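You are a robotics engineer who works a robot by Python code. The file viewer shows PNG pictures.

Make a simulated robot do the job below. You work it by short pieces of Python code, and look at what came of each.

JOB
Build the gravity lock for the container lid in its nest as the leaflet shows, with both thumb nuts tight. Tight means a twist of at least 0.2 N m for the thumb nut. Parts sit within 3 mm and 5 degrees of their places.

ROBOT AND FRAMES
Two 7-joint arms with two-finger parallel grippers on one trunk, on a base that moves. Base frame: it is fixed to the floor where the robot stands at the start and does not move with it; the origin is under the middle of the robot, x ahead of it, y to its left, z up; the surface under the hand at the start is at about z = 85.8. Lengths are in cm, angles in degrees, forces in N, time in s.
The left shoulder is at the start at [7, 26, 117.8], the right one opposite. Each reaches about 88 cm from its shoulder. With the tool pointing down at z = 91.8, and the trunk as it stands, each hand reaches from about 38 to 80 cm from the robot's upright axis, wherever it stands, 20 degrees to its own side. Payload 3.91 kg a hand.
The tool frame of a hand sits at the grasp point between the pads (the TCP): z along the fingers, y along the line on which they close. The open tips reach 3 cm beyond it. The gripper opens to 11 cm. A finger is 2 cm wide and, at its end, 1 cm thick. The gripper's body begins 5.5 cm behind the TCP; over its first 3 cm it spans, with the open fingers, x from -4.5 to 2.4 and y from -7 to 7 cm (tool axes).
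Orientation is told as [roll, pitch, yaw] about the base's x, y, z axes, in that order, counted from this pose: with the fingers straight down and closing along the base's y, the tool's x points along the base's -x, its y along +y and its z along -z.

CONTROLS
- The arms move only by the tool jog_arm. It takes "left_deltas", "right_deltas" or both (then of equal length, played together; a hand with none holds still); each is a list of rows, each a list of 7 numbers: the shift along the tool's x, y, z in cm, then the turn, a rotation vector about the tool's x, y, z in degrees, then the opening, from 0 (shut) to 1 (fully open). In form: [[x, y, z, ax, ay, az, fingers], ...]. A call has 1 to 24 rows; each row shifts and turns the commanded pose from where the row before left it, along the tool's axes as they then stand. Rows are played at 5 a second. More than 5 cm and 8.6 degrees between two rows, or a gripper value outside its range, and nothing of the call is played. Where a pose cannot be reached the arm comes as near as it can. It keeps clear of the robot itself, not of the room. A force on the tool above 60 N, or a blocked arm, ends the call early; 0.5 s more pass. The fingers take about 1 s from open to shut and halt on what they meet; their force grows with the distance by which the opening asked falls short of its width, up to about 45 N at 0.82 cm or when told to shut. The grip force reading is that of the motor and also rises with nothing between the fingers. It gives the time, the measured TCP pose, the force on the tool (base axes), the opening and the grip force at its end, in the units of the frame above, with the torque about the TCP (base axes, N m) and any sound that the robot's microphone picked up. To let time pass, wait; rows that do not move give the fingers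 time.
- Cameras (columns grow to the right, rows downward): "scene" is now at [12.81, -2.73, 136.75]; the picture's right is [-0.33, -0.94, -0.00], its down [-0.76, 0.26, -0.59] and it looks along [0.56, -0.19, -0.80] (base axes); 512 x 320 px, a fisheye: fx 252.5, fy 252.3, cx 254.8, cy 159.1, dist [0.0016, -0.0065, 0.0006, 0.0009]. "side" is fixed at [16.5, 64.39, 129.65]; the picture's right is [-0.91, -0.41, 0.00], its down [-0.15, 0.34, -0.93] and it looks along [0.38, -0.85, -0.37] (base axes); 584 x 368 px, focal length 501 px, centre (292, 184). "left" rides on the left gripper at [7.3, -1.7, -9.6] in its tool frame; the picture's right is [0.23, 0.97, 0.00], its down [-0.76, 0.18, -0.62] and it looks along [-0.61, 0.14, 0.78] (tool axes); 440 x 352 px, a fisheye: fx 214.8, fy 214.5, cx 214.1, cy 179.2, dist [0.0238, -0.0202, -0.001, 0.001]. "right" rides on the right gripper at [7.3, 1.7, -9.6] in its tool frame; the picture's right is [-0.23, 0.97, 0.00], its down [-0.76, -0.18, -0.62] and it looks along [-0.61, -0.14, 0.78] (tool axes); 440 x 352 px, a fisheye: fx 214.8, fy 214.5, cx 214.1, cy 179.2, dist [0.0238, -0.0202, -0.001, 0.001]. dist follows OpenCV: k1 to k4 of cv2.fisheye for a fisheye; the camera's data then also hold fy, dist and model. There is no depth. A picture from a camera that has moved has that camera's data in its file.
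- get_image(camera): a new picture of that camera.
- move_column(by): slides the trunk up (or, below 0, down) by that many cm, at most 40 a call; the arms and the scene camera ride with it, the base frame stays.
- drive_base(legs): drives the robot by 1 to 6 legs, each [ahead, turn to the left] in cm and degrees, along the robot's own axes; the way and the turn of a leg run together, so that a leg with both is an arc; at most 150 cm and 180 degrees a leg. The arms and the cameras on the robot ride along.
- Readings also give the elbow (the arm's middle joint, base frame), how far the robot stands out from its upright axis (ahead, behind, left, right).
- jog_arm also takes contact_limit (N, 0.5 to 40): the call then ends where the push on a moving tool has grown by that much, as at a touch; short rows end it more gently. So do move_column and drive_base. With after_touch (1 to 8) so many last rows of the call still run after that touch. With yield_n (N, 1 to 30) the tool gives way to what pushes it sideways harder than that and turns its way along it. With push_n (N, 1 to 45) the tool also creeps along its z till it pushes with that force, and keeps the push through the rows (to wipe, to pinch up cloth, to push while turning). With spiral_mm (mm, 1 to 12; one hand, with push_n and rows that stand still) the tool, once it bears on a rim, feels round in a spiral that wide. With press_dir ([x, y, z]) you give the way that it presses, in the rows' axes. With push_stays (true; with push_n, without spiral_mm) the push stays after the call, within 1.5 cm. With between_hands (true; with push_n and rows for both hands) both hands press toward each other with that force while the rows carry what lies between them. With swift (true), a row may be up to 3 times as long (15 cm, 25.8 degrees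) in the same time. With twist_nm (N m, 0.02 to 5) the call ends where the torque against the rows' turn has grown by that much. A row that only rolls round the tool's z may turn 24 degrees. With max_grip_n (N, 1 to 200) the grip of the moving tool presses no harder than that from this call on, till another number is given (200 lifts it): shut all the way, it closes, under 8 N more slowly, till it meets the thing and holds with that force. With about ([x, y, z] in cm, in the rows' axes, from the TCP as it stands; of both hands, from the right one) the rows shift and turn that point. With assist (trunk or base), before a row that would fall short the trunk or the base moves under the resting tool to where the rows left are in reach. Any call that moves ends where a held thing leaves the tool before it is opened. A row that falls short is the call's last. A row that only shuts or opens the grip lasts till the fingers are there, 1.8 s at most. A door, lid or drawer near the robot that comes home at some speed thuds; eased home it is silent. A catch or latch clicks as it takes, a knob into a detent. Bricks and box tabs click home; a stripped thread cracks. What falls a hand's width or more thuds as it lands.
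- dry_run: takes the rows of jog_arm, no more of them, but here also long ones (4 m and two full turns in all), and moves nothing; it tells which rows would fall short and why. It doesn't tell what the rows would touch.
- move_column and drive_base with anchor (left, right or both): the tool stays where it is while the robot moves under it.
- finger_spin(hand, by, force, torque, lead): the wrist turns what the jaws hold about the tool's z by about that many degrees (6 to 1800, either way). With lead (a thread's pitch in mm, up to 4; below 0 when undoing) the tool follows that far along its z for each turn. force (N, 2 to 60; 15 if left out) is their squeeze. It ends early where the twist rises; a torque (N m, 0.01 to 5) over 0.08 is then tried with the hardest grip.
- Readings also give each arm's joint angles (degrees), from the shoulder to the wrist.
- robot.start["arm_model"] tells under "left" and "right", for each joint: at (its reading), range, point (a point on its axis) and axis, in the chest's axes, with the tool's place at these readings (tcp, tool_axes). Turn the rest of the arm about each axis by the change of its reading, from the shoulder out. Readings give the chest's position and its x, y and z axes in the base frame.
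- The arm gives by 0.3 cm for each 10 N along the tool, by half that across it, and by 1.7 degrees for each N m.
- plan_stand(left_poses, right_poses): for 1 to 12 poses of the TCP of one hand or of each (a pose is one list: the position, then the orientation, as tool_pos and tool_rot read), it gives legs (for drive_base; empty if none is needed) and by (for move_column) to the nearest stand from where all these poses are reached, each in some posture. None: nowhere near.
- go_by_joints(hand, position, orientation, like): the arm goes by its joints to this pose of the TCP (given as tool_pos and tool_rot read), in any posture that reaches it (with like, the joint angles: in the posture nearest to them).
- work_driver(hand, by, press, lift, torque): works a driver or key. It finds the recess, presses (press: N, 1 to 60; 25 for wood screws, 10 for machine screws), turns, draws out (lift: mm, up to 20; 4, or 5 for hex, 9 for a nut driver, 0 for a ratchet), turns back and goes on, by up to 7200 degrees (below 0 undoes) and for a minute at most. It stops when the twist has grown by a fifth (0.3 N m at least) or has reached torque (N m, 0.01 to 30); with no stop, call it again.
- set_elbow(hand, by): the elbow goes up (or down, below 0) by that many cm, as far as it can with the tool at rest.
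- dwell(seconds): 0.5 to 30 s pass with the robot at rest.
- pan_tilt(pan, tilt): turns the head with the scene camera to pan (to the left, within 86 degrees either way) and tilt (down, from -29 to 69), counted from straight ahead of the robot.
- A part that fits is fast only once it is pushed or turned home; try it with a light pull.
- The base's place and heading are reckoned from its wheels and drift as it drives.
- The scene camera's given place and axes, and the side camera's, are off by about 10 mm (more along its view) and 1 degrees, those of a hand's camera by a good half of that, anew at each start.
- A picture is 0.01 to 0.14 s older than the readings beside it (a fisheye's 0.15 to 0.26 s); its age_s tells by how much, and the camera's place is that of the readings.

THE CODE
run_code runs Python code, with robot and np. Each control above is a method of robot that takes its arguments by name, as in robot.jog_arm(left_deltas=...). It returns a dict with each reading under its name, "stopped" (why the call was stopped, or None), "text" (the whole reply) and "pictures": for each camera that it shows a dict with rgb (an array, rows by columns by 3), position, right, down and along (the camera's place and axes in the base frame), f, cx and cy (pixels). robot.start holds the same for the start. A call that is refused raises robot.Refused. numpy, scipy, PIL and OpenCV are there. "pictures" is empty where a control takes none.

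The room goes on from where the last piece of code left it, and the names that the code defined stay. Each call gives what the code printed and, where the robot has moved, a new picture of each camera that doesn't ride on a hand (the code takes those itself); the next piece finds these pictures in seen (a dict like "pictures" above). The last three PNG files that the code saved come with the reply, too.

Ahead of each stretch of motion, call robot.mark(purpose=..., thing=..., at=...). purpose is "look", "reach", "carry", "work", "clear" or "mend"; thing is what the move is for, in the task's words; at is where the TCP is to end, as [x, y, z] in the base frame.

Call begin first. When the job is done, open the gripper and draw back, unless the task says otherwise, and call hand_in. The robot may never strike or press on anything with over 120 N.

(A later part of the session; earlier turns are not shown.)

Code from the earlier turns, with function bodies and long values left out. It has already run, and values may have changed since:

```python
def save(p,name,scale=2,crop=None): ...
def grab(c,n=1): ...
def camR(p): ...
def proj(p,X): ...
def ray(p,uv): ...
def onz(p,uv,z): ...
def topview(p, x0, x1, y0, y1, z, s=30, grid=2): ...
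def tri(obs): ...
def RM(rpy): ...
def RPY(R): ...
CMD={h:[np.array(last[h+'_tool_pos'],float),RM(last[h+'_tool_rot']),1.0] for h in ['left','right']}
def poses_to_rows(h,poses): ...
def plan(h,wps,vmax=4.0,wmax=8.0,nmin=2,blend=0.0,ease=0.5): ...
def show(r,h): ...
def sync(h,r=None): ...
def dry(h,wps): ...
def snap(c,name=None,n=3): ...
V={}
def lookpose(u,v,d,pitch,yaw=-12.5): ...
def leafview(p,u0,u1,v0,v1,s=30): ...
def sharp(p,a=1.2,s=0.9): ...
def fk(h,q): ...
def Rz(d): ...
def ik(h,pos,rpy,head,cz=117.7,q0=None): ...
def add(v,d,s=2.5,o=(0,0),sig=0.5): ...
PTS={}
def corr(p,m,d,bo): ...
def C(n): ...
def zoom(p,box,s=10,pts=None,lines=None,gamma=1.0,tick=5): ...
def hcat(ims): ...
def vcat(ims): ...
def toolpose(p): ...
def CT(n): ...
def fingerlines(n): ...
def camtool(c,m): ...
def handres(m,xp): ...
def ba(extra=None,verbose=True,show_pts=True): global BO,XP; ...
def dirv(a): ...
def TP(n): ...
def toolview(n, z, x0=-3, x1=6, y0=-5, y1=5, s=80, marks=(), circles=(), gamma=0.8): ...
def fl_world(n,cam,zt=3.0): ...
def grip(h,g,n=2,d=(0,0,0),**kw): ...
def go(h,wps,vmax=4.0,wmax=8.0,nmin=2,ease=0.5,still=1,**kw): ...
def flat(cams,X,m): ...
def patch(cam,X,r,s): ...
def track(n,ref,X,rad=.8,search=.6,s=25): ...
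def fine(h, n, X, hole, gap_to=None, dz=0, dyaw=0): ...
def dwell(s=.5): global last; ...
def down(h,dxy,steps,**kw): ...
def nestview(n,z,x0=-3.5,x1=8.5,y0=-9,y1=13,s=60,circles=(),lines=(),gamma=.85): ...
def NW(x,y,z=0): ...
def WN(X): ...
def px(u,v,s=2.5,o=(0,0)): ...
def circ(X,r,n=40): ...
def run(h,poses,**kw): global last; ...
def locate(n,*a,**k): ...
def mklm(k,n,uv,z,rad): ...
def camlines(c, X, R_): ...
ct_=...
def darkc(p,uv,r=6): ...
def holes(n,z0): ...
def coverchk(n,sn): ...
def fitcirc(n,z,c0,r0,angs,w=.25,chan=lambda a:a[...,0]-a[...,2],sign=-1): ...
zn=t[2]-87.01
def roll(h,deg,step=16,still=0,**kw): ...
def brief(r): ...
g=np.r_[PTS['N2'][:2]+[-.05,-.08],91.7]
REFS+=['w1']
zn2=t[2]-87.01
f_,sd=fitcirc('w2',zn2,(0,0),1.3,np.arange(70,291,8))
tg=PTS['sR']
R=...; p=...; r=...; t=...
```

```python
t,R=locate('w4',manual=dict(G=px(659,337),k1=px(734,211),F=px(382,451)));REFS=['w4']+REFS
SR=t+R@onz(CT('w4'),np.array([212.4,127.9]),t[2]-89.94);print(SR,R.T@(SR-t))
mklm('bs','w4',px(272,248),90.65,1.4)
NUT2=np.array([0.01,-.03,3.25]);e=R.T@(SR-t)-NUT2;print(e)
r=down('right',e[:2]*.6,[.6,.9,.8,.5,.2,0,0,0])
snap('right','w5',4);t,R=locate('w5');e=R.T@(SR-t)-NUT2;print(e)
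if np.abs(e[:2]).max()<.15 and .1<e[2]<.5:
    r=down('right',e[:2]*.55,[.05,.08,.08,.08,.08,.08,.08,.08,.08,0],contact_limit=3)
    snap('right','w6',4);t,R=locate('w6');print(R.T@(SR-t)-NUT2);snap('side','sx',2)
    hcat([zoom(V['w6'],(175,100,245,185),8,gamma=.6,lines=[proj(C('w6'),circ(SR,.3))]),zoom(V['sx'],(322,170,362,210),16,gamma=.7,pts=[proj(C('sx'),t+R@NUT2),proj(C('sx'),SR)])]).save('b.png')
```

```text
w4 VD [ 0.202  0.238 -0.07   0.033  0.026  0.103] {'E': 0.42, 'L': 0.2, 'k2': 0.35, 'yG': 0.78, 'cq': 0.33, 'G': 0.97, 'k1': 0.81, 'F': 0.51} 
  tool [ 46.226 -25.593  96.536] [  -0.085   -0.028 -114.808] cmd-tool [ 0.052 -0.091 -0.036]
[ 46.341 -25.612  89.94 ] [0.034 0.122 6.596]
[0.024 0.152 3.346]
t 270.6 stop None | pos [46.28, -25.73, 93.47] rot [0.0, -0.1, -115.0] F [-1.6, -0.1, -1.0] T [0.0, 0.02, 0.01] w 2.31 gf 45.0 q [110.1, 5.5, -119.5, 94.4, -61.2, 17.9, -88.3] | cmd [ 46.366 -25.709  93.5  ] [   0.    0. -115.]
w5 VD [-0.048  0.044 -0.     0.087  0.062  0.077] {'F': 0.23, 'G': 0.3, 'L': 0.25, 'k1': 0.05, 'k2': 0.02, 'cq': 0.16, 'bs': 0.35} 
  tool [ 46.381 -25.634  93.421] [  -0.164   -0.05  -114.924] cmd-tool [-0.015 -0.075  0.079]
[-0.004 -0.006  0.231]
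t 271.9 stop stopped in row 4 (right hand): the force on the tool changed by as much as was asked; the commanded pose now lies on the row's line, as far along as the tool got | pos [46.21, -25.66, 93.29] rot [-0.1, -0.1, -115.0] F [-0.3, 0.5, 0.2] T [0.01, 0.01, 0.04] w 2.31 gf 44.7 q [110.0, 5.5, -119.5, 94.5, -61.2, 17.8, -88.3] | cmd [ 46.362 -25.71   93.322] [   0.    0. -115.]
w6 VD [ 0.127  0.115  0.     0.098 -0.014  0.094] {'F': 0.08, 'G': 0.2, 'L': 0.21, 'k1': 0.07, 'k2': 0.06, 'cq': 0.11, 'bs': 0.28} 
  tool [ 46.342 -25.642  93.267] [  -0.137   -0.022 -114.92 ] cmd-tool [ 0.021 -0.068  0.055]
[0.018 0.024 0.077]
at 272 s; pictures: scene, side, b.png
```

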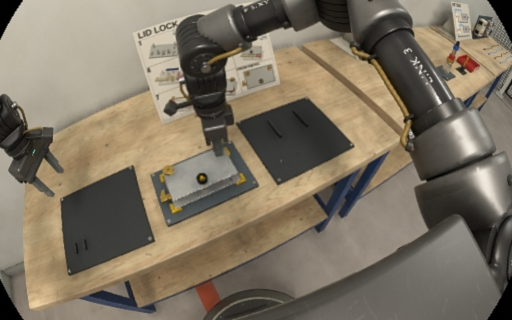

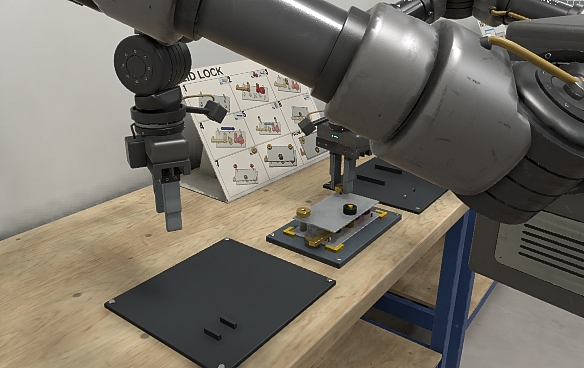

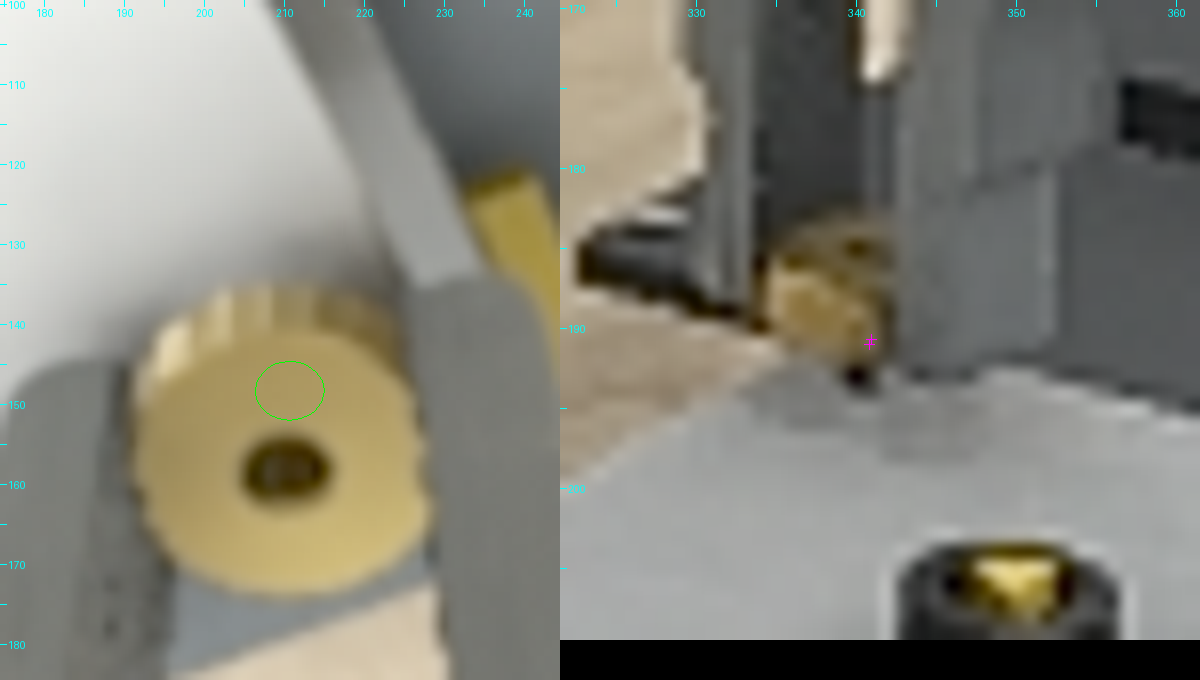

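```python
robot.mark(purpose='work',thing='second thumb nut',at=[46.3,-25.7,92.7])
r=roll('right',235,still=2,push_n=4,twist_nm=.25);print(r['right_mean force'])
snap('right','w7',3);t,R=locate('w7');print(R.T@(SR-t)-NUT2)
if not r['stopped']:
    F=np.array(r['right_mean force']);p,R,g=CMD['right'];d=np.r_[np.clip(F[:2]*.01,-.05,.05),.19]
    r=run('right',[(p+d*.5,R,0)]+[(p+d,R,0)]*4);print(r['right_mean force'])
    snap('right','w8',3);t,R=locate('w8');print(R.T@(SR-t)-NUT2)
```

```text
t 275.7 stop None | pos [46.36, -25.72, 93.24] rot [-0.1, -0.1, 9.8] F [-0.6, -0.5, 3.6] T [-0.05, 0.0, 0.04] w 2.31 gf 45.2 q [96.1, 9.3, -96.0, 90.0, -84.9, 6.0, 139.3] | cmd [ 46.512 -25.77   93.272] [ 0.  0. 10.]
[0.06, -0.68, 4.2]
w7 VD [ 0.117  0.052 -0.061 -0.147 -0.012  0.305] {'E': 0.15, 'G': 0.13, 'L': 0.16, 'k3': 0.3, 'yF': 0.24} 
  tool [ 46.359 -25.558  93.14 ] [-0.086 -0.061 10.164] cmd-tool [ 0.153 -0.211  0.132]
[ 0.021 -0.015 -0.05 ]
t 276.8 stop None | pos [46.36, -25.72, 93.24] rot [0.0, 0.0, 9.8] F [-1.1, 0.4, -2.7] T [0.0, 0.02, -0.04] w 2.31 gf 44.8 q [98.2, 9.1, -99.5, 90.8, -81.7, 7.9, 140.3] | cmd [ 46.513 -25.777  93.462] [ 0.  0. 10.]
[-0.6, 0.49, -1.76]
w8 VD [ 0.132  0.074 -0.051 -0.087  0.024  0.085] {'E': 0.03, 'G': 0.26, 'L': 0.08, 'k3': 0.39, 'yF': 0.16} 
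  tool [ 46.37  -25.556  93.15 ] [-0.033  0.002  9.89 ] cmd-tool [ 0.143 -0.221  0.312]
[ 0.029 -0.019 -0.039]
at 277 s; pictures: scene, side
```

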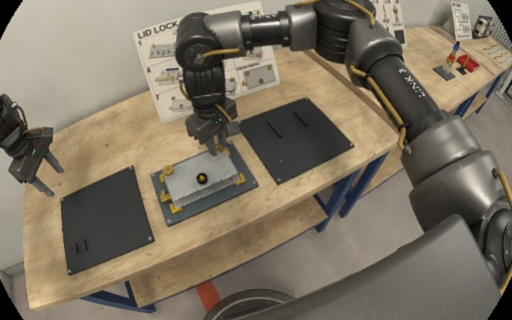

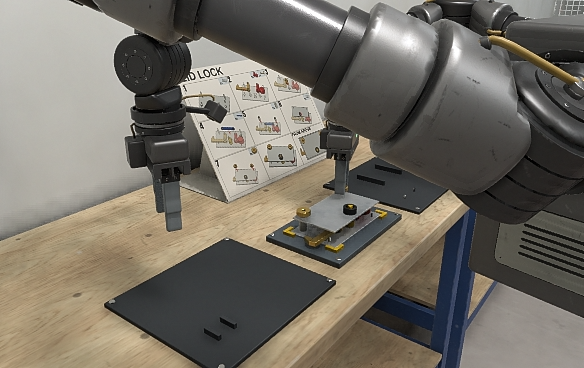

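```python
p,R,g=CMD['right']
r=run('right',[(p+[0,0,-.05],R,0)])
r=robot.finger_spin(hand='right',by=1800,force=15,torque=0.32,lead=1.0);last=r;brief(r)
sync('right');CMD['right'][2]=r['right_grip_width']/11
p=snap('right','w9',4);t,R=locate('w9');print(R.T@(SR-t));snap('side','sx',2)
hcat([zoom(V['w9'],(165,100,255,190),8,gamma=.7,lines=[proj(ct_,circ([.0,-.03,zn],1.3))]),zoom(V['sx'],(322,170,362,215),16,gamma=.7)]).save('b.png')
```

```text
t 277.3 stop None | pos [46.37, -25.72, 93.24] rot [-0.1, 0.0, 9.8] F [-2.6, 0.5, -0.9] T [0.02, 0.05, 0.0] w 2.31 gf 44.9 q [99.0, 8.9, -101.1, 90.8, -80.2, 8.8, 140.4] | cmd [ 46.513 -25.777  93.412] [ 0.  0. 10.]
None ['t: 336.0', 'right_tool_pos: [46.18, -25.75, 92.77]', 'right_tool_rot: [-0.6, 0.7, -2.1]', 'right_force: [-1.0, 0.0, 0.2]', 'right_mean force: [-0.27, 0.19, -1.2]', 'right_ft_torque: [-0.02, -0.02, -0.01]', 'right_grip_width: 3.67', 'right_grasp_force: 0.0', 'right_joint angles: [96.2, 8.6, -97.1, 89.2, -84.8, 6.5, 151.0]', 'right_elbow: [31.01, -43.13, 121.32]', 'fingers rolled: 1450.0', 'strokes: 9']
w9 VD [ 0.073  0.136 -0.231  0.002  0.035  0.136] {'B': 0.1, 'I': 0.06, 'L': 0.38, 'yF': 0.09} 
  tool [ 46.334 -25.531  92.57 ] [-0.65   0.698 -1.928] cmd-tool [-0.154 -0.219  0.2  ]
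[-0.042 -0.051  2.631]
at 336 s; pictures: scene, side, b.png
```

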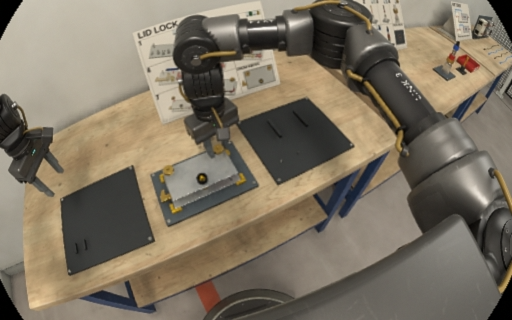

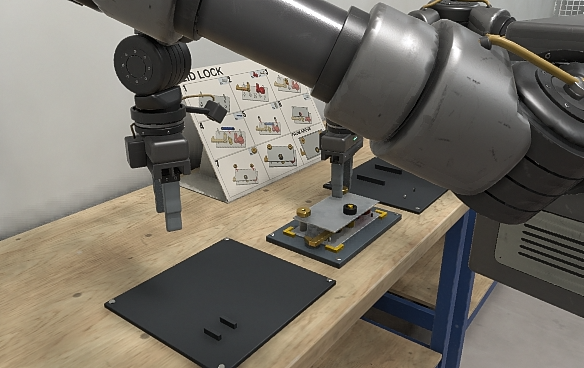

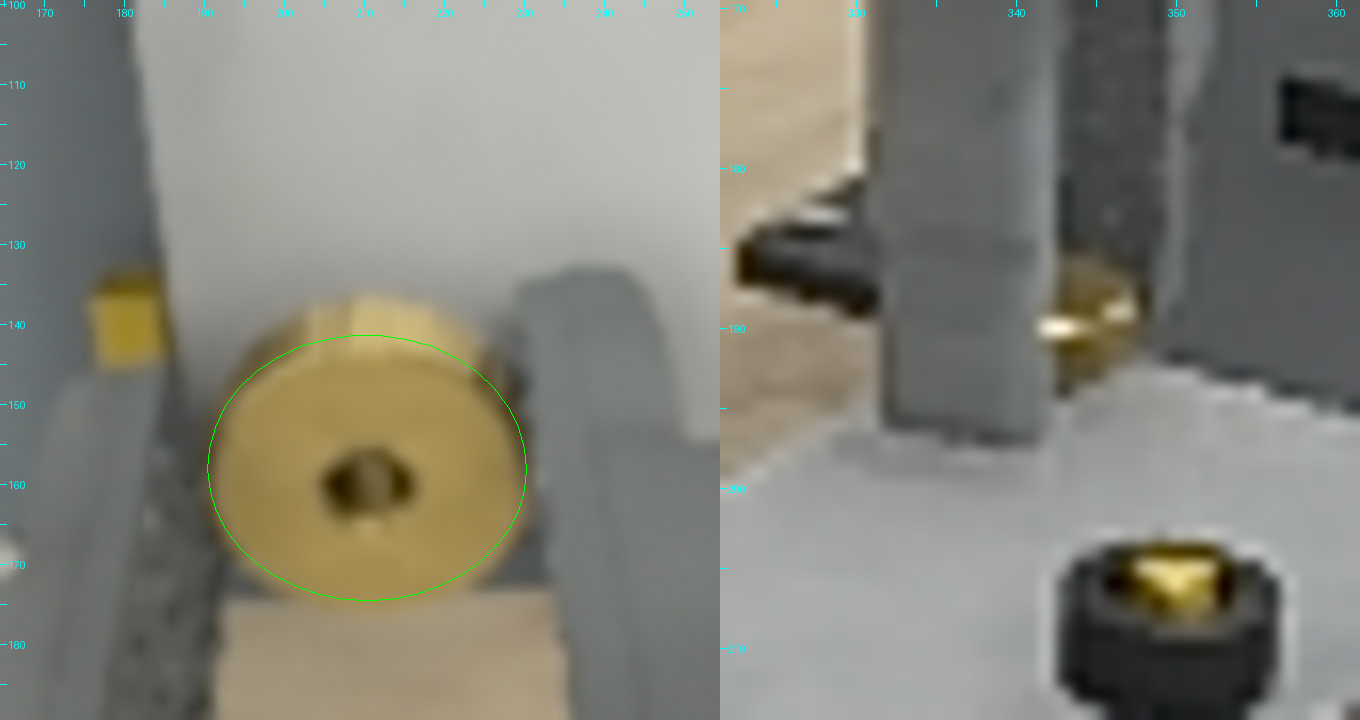

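```python
r=robot.finger_spin(hand='right',by=900,force=15,torque=0.32,lead=1.0);last=r;brief(r)
sync('right');CMD['right'][2]=r['right_grip_width']/11
p=snap('right','w10',4);t,R=locate('w10');print(R.T@(SR-t));snap('side','sx',2);save(p,'a.png',2.5)
hcat([zoom(V['w10'],(165,100,255,190),8,gamma=.7,lines=[proj(ct_,circ([.0,-.03,zn],1.3))]),zoom(V['sx'],(322,170,362,215),16,gamma=.7)]).save('b.png')
```

```text
the twist at the wrist rose to the torque asked for ['t: 357.4', 'right_tool_pos: [46.33, -25.79, 92.59]', 'right_tool_rot: [0.2, 0.7, 84.7]', 'right_force: [0.0, 1.1, -0.1]', 'right_mean force: [-0.29, 0.21, -0.05]', 'right_ft_torque: [0.0, 0.01, -0.02]', 'right_grip_width: 3.73', 'right_grasp_force: 0.0', 'right_joint angles: [97.3, 8.5, -99.2, 89.9, -82.7, 7.2, 64.9]', 'right_elbow: [31.19, -43.01, 122.05]', 'fingers rolled: 150.0', 'strokes: 4', 'stopped: the twist at the wrist rose to the torque asked for']
w10 VD [ 0.211  0.001 -0.08  -0.011 -0.042  0.034] {'G': 0.16, 'yF': 0.2, 'yG': 2.43} 
  tool [ 46.355 -25.617  92.597] [ 0.363  0.735 84.775] cmd-tool [-0.025 -0.173 -0.007]
[-0.038 -0.002  2.657]
at 357 s; pictures: scene, side, a.png, b.png
```

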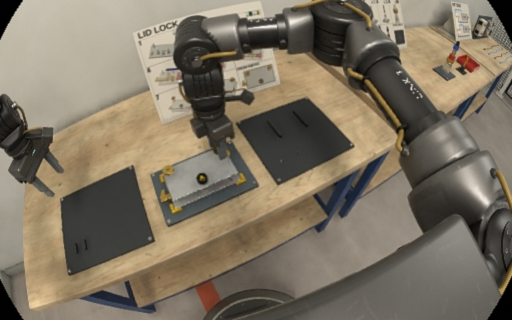

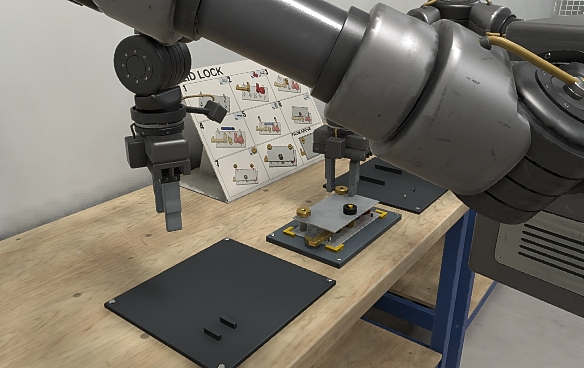

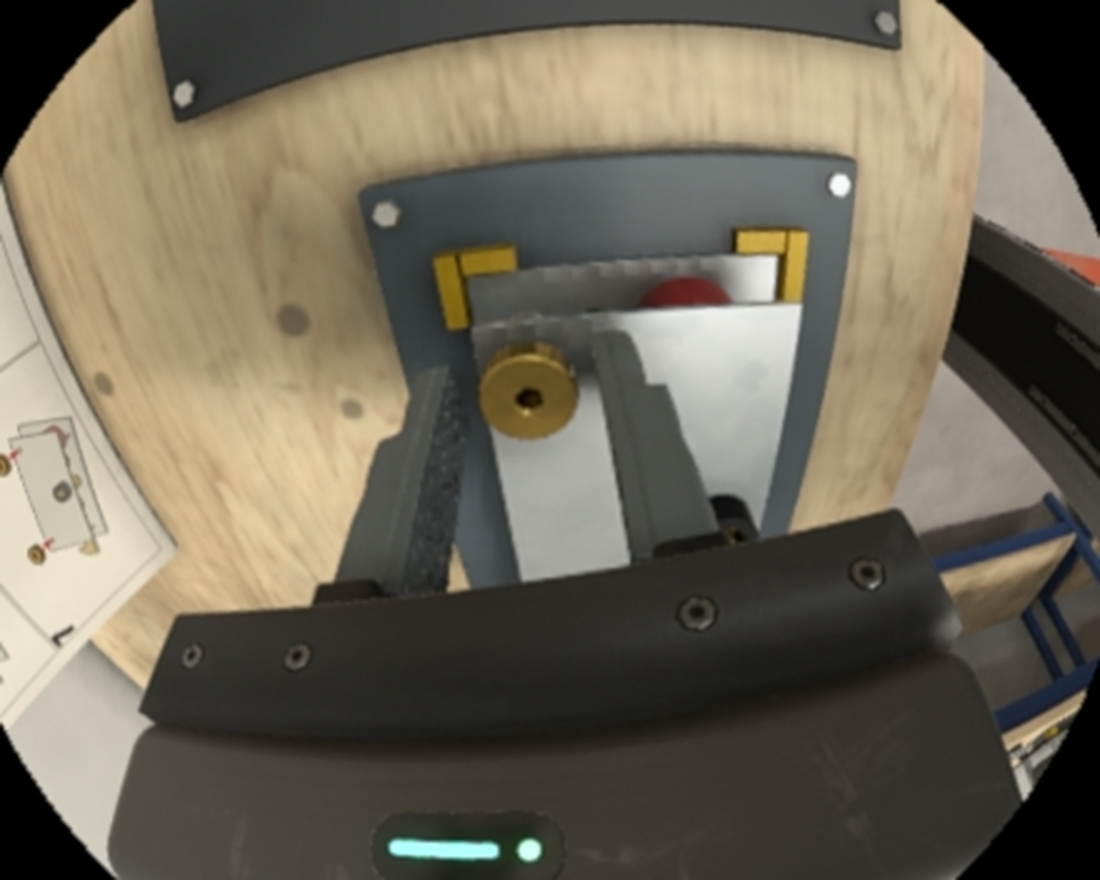

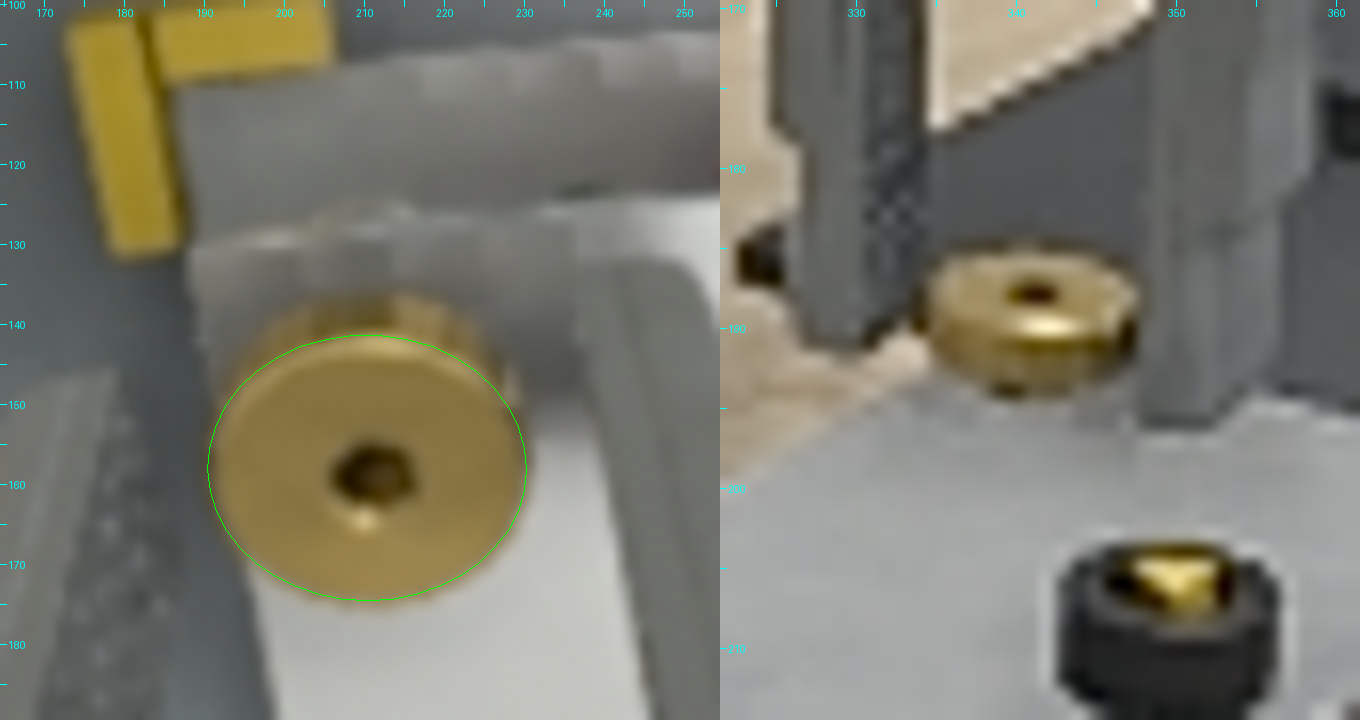

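```python
r=grip('right',0,2)
y0=r['right_tool_rot'][2]
r=roll('right',8,step=.4,twist_nm=.26)
print(r['right_ft_torque'],'turned',y0-r['right_tool_rot'][2]);brief(r)
```

```text
t 358.4 stop None | pos [46.32, -25.78, 92.59] rot [0.4, 0.7, 84.7] F [-1.8, -0.1, 1.1] T [0.12, 0.15, 0.06] w 2.29 gf 44.5 q [97.3, 8.4, -99.2, 89.8, -82.7, 7.3, 64.8] | cmd [ 46.33 -25.79  92.59] [ 0.2  0.7 84.7]
t 359.8 stop stopped in row 5 (right hand): the torque grew by the amount asked; the commanded pose is now the measured one | pos [46.32, -25.78, 92.59] rot [0.3, 0.6, 84.1] F [-0.6, 0.8, 0.3] T [-0.15, -0.03, 0.05] w 2.29 gf 44.4 q [99.3, 8.1, -102.8, 90.5, -79.2, 9.1, 66.4] | cmd [ 46.32 -25.78  92.59] [ 0.3  0.6 84.1]
[-0.15, -0.03, 0.05] turned 0.6000000000000085
stopped in row 5 (right hand): the torque grew by the amount asked; the commanded pose is now the measured one ['t: 359.8', 'right_tool_pos: [46.32, -25.78, 92.59]', 'right_tool_rot: [0.3, 0.6, 84.1]', 'right_force: [-0.6, 0.8, 0.3]', 'right_ft_torque: [-0.15, -0.03, 0.05]', 'right_grip_width: 2.29', 'right_grasp_force: 44.4', 'right_joint angles: [99.3, 8.1, -102.8, 90.5, -79.2, 9.1, 66.4]', 'right_elbow: [31.22, -42.8, 123.42]', "right joints allow a turn about the tool's z of: [100.0, -250.0]", 'stopped in row 5 (right hand): the torque grew by the amount asked; the commanded pose is now the measured one']
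at 360 s; pictures: scene, side
```

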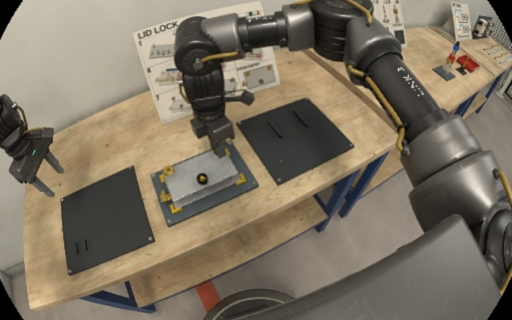

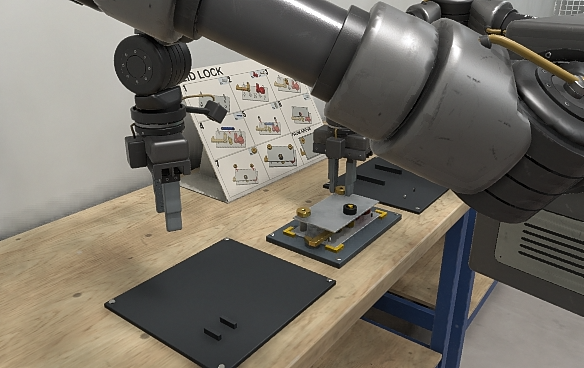

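```python
robot.mark(purpose='clear',thing='second thumb nut',at=[42,-42,104])
r=grip('right',.4,2)
p0=CMD['right'][0]
r=go('right',[(p0+[0,-.2,4],[0,0,84],.5),([42,-42,104],[0,0,70],1.0)],still=2)
p=snap('right','z1',4);t,R=locate('z1');snap('side','sz',3);snap('scene','scz',3)
zoom(V['z1'],(120,90,310,235),6).save('a.png')
c=C('sz');zc=2.67
cov=[NW(x+.05,y,zc) for x,y in[(-1.95,8.2),(7.3,8.2),(7.3,-8.2),(-1.95,-8.2),(-1.95,8.2)]]
zoom(c,(278,178,392,256),11,lines=[proj(c,cov)]+[proj(c,circ(NW(6.05,y,zc+1.2),1.3)) for y in(6.6,-6.6)]+[proj(c,[NW(x+.05,y,.68) for x,y in[(1.6,8.2),(1.6,11),(.2,11),(.2,8.2)]])]).save('b.png')
hcat([zoom(V['scz'],(145,135,265,225),7),zoom(V['sk8'],(295,225,345,255),12),]).save('c.png')
d=np.abs(V['sz']['rgb']-V['sk8']['rgb'])[234:252,300:335].mean();print(d)
```

```text
t 360.5 stop None | pos [46.35, -25.77, 92.58] rot [0.3, 0.6, 84.1] F [0.0, 0.0, 0.2] T [0.02, 0.0, 0.01] w 4.38 gf 0.1 q [99.3, 8.1, -102.8, 90.5, -79.2, 9.1, 66.4] | cmd [ 46.32 -25.78  92.59] [ 0.3  0.6 84.1]
t 362.8 stop None | pos [41.93, -41.87, 104.18] rot [0.1, 0.1, 70.0] F [-0.5, 0.1, 0.4] T [-0.02, 0.01, 0.01] w 10.98 gf 0.0 q [121.5, 26.7, -118.8, 98.0, -72.9, 25.8, 66.4] | cmd [ 42. -42. 104.] [ 0.  0. 70.]
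z1 VD [ 0.168  0.085  0.106 -0.032 -0.056  0.246] {'G': 0.3, 'I': 1.62, 'K': 0.2, 'L': 0.31, 'k2': 0.59} 
  tool [ 41.903 -41.747 104.279] [ 0.097  0.195 70.259] cmd-tool [ 0.097 -0.253 -0.279]
21.310229276895942
at 363 s; pictures: scene, side, a.png, b.png, c.png
```

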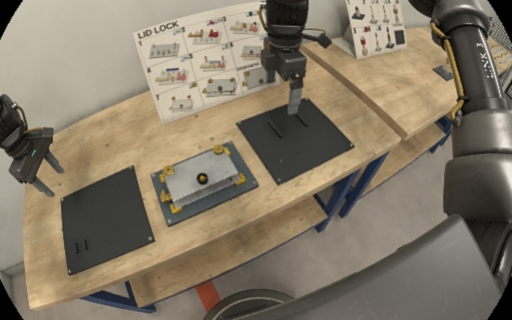

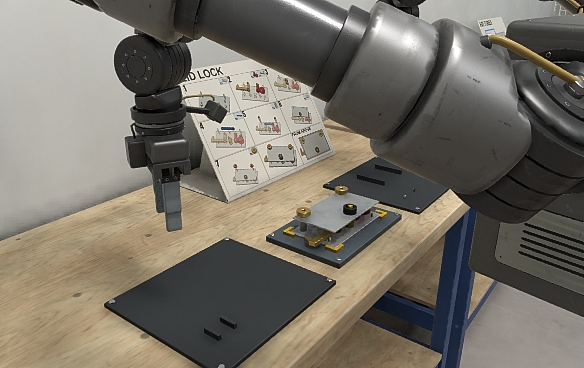

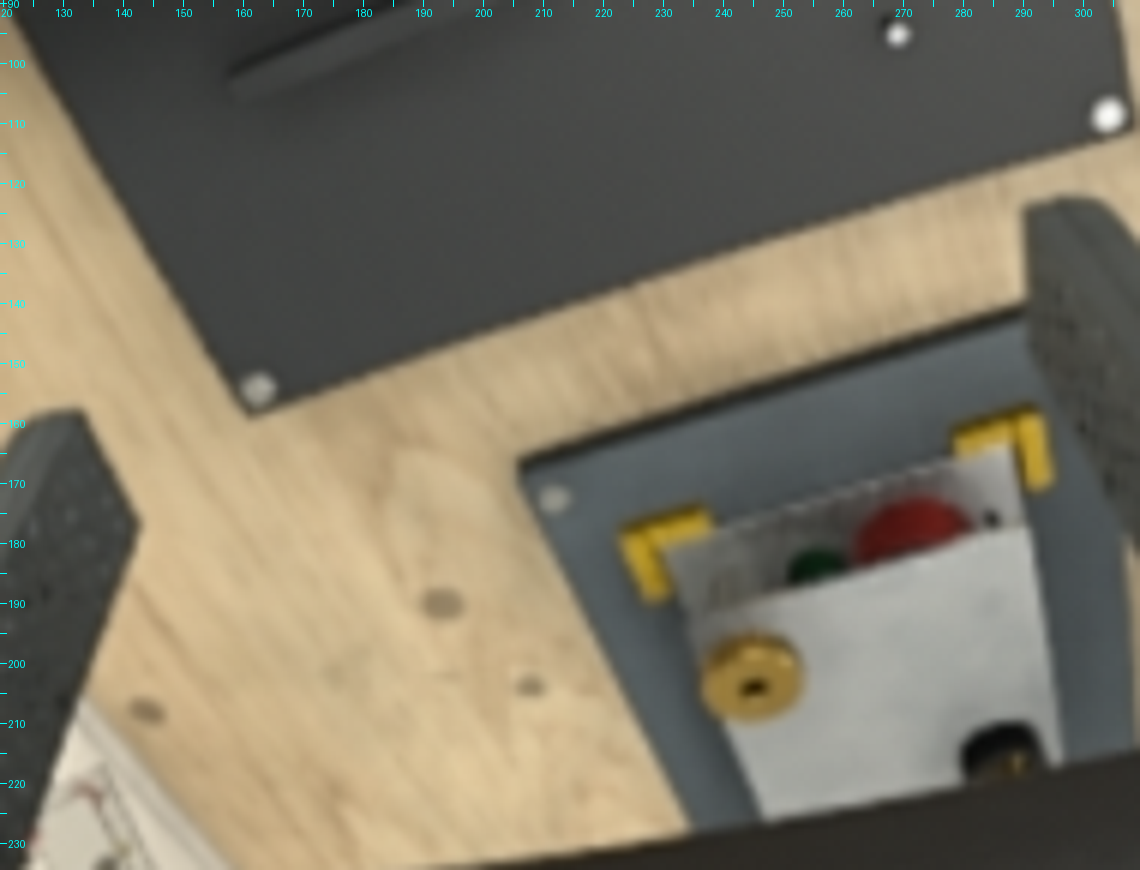

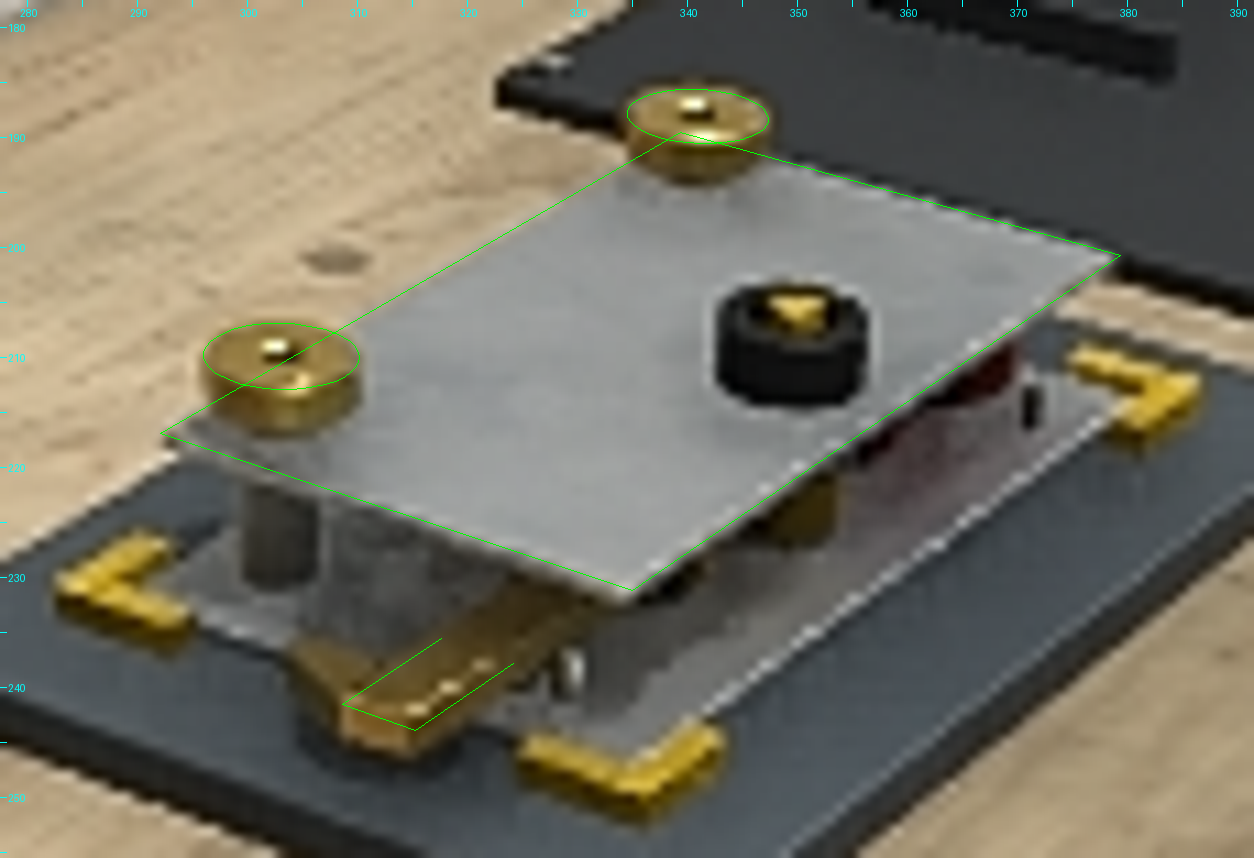

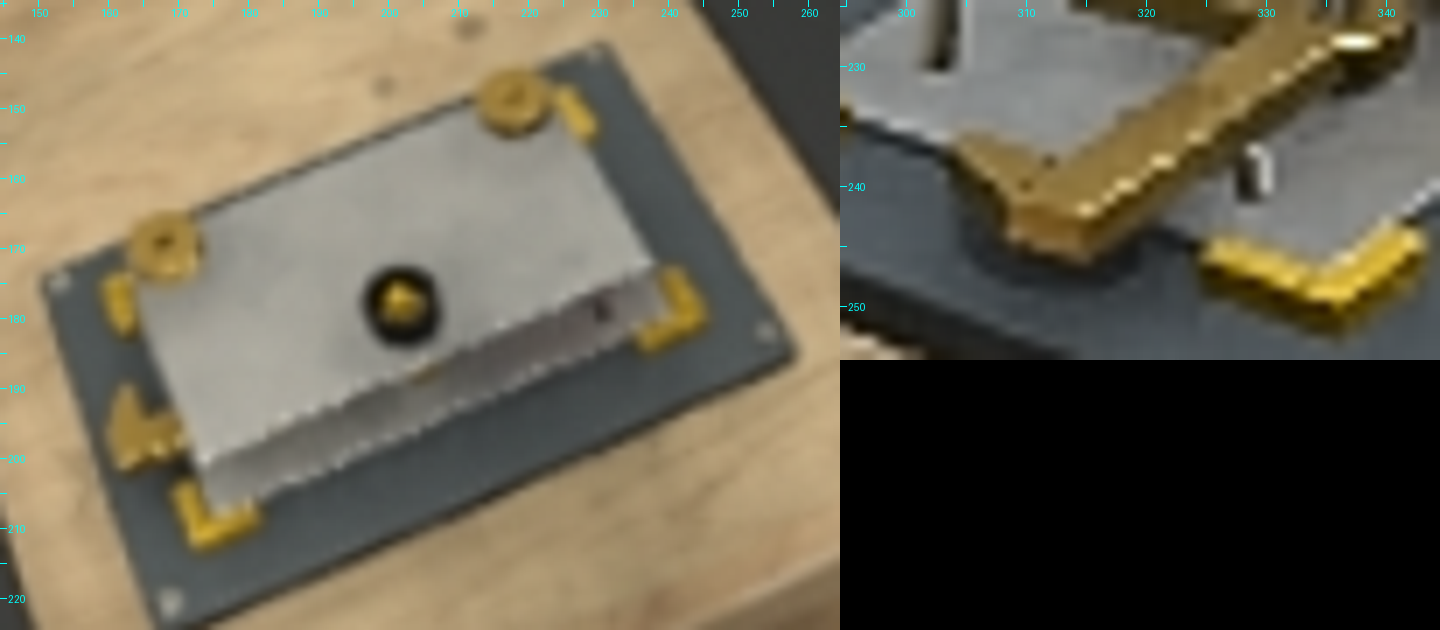

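Request:
hand_in()

```text
Handed in.
```

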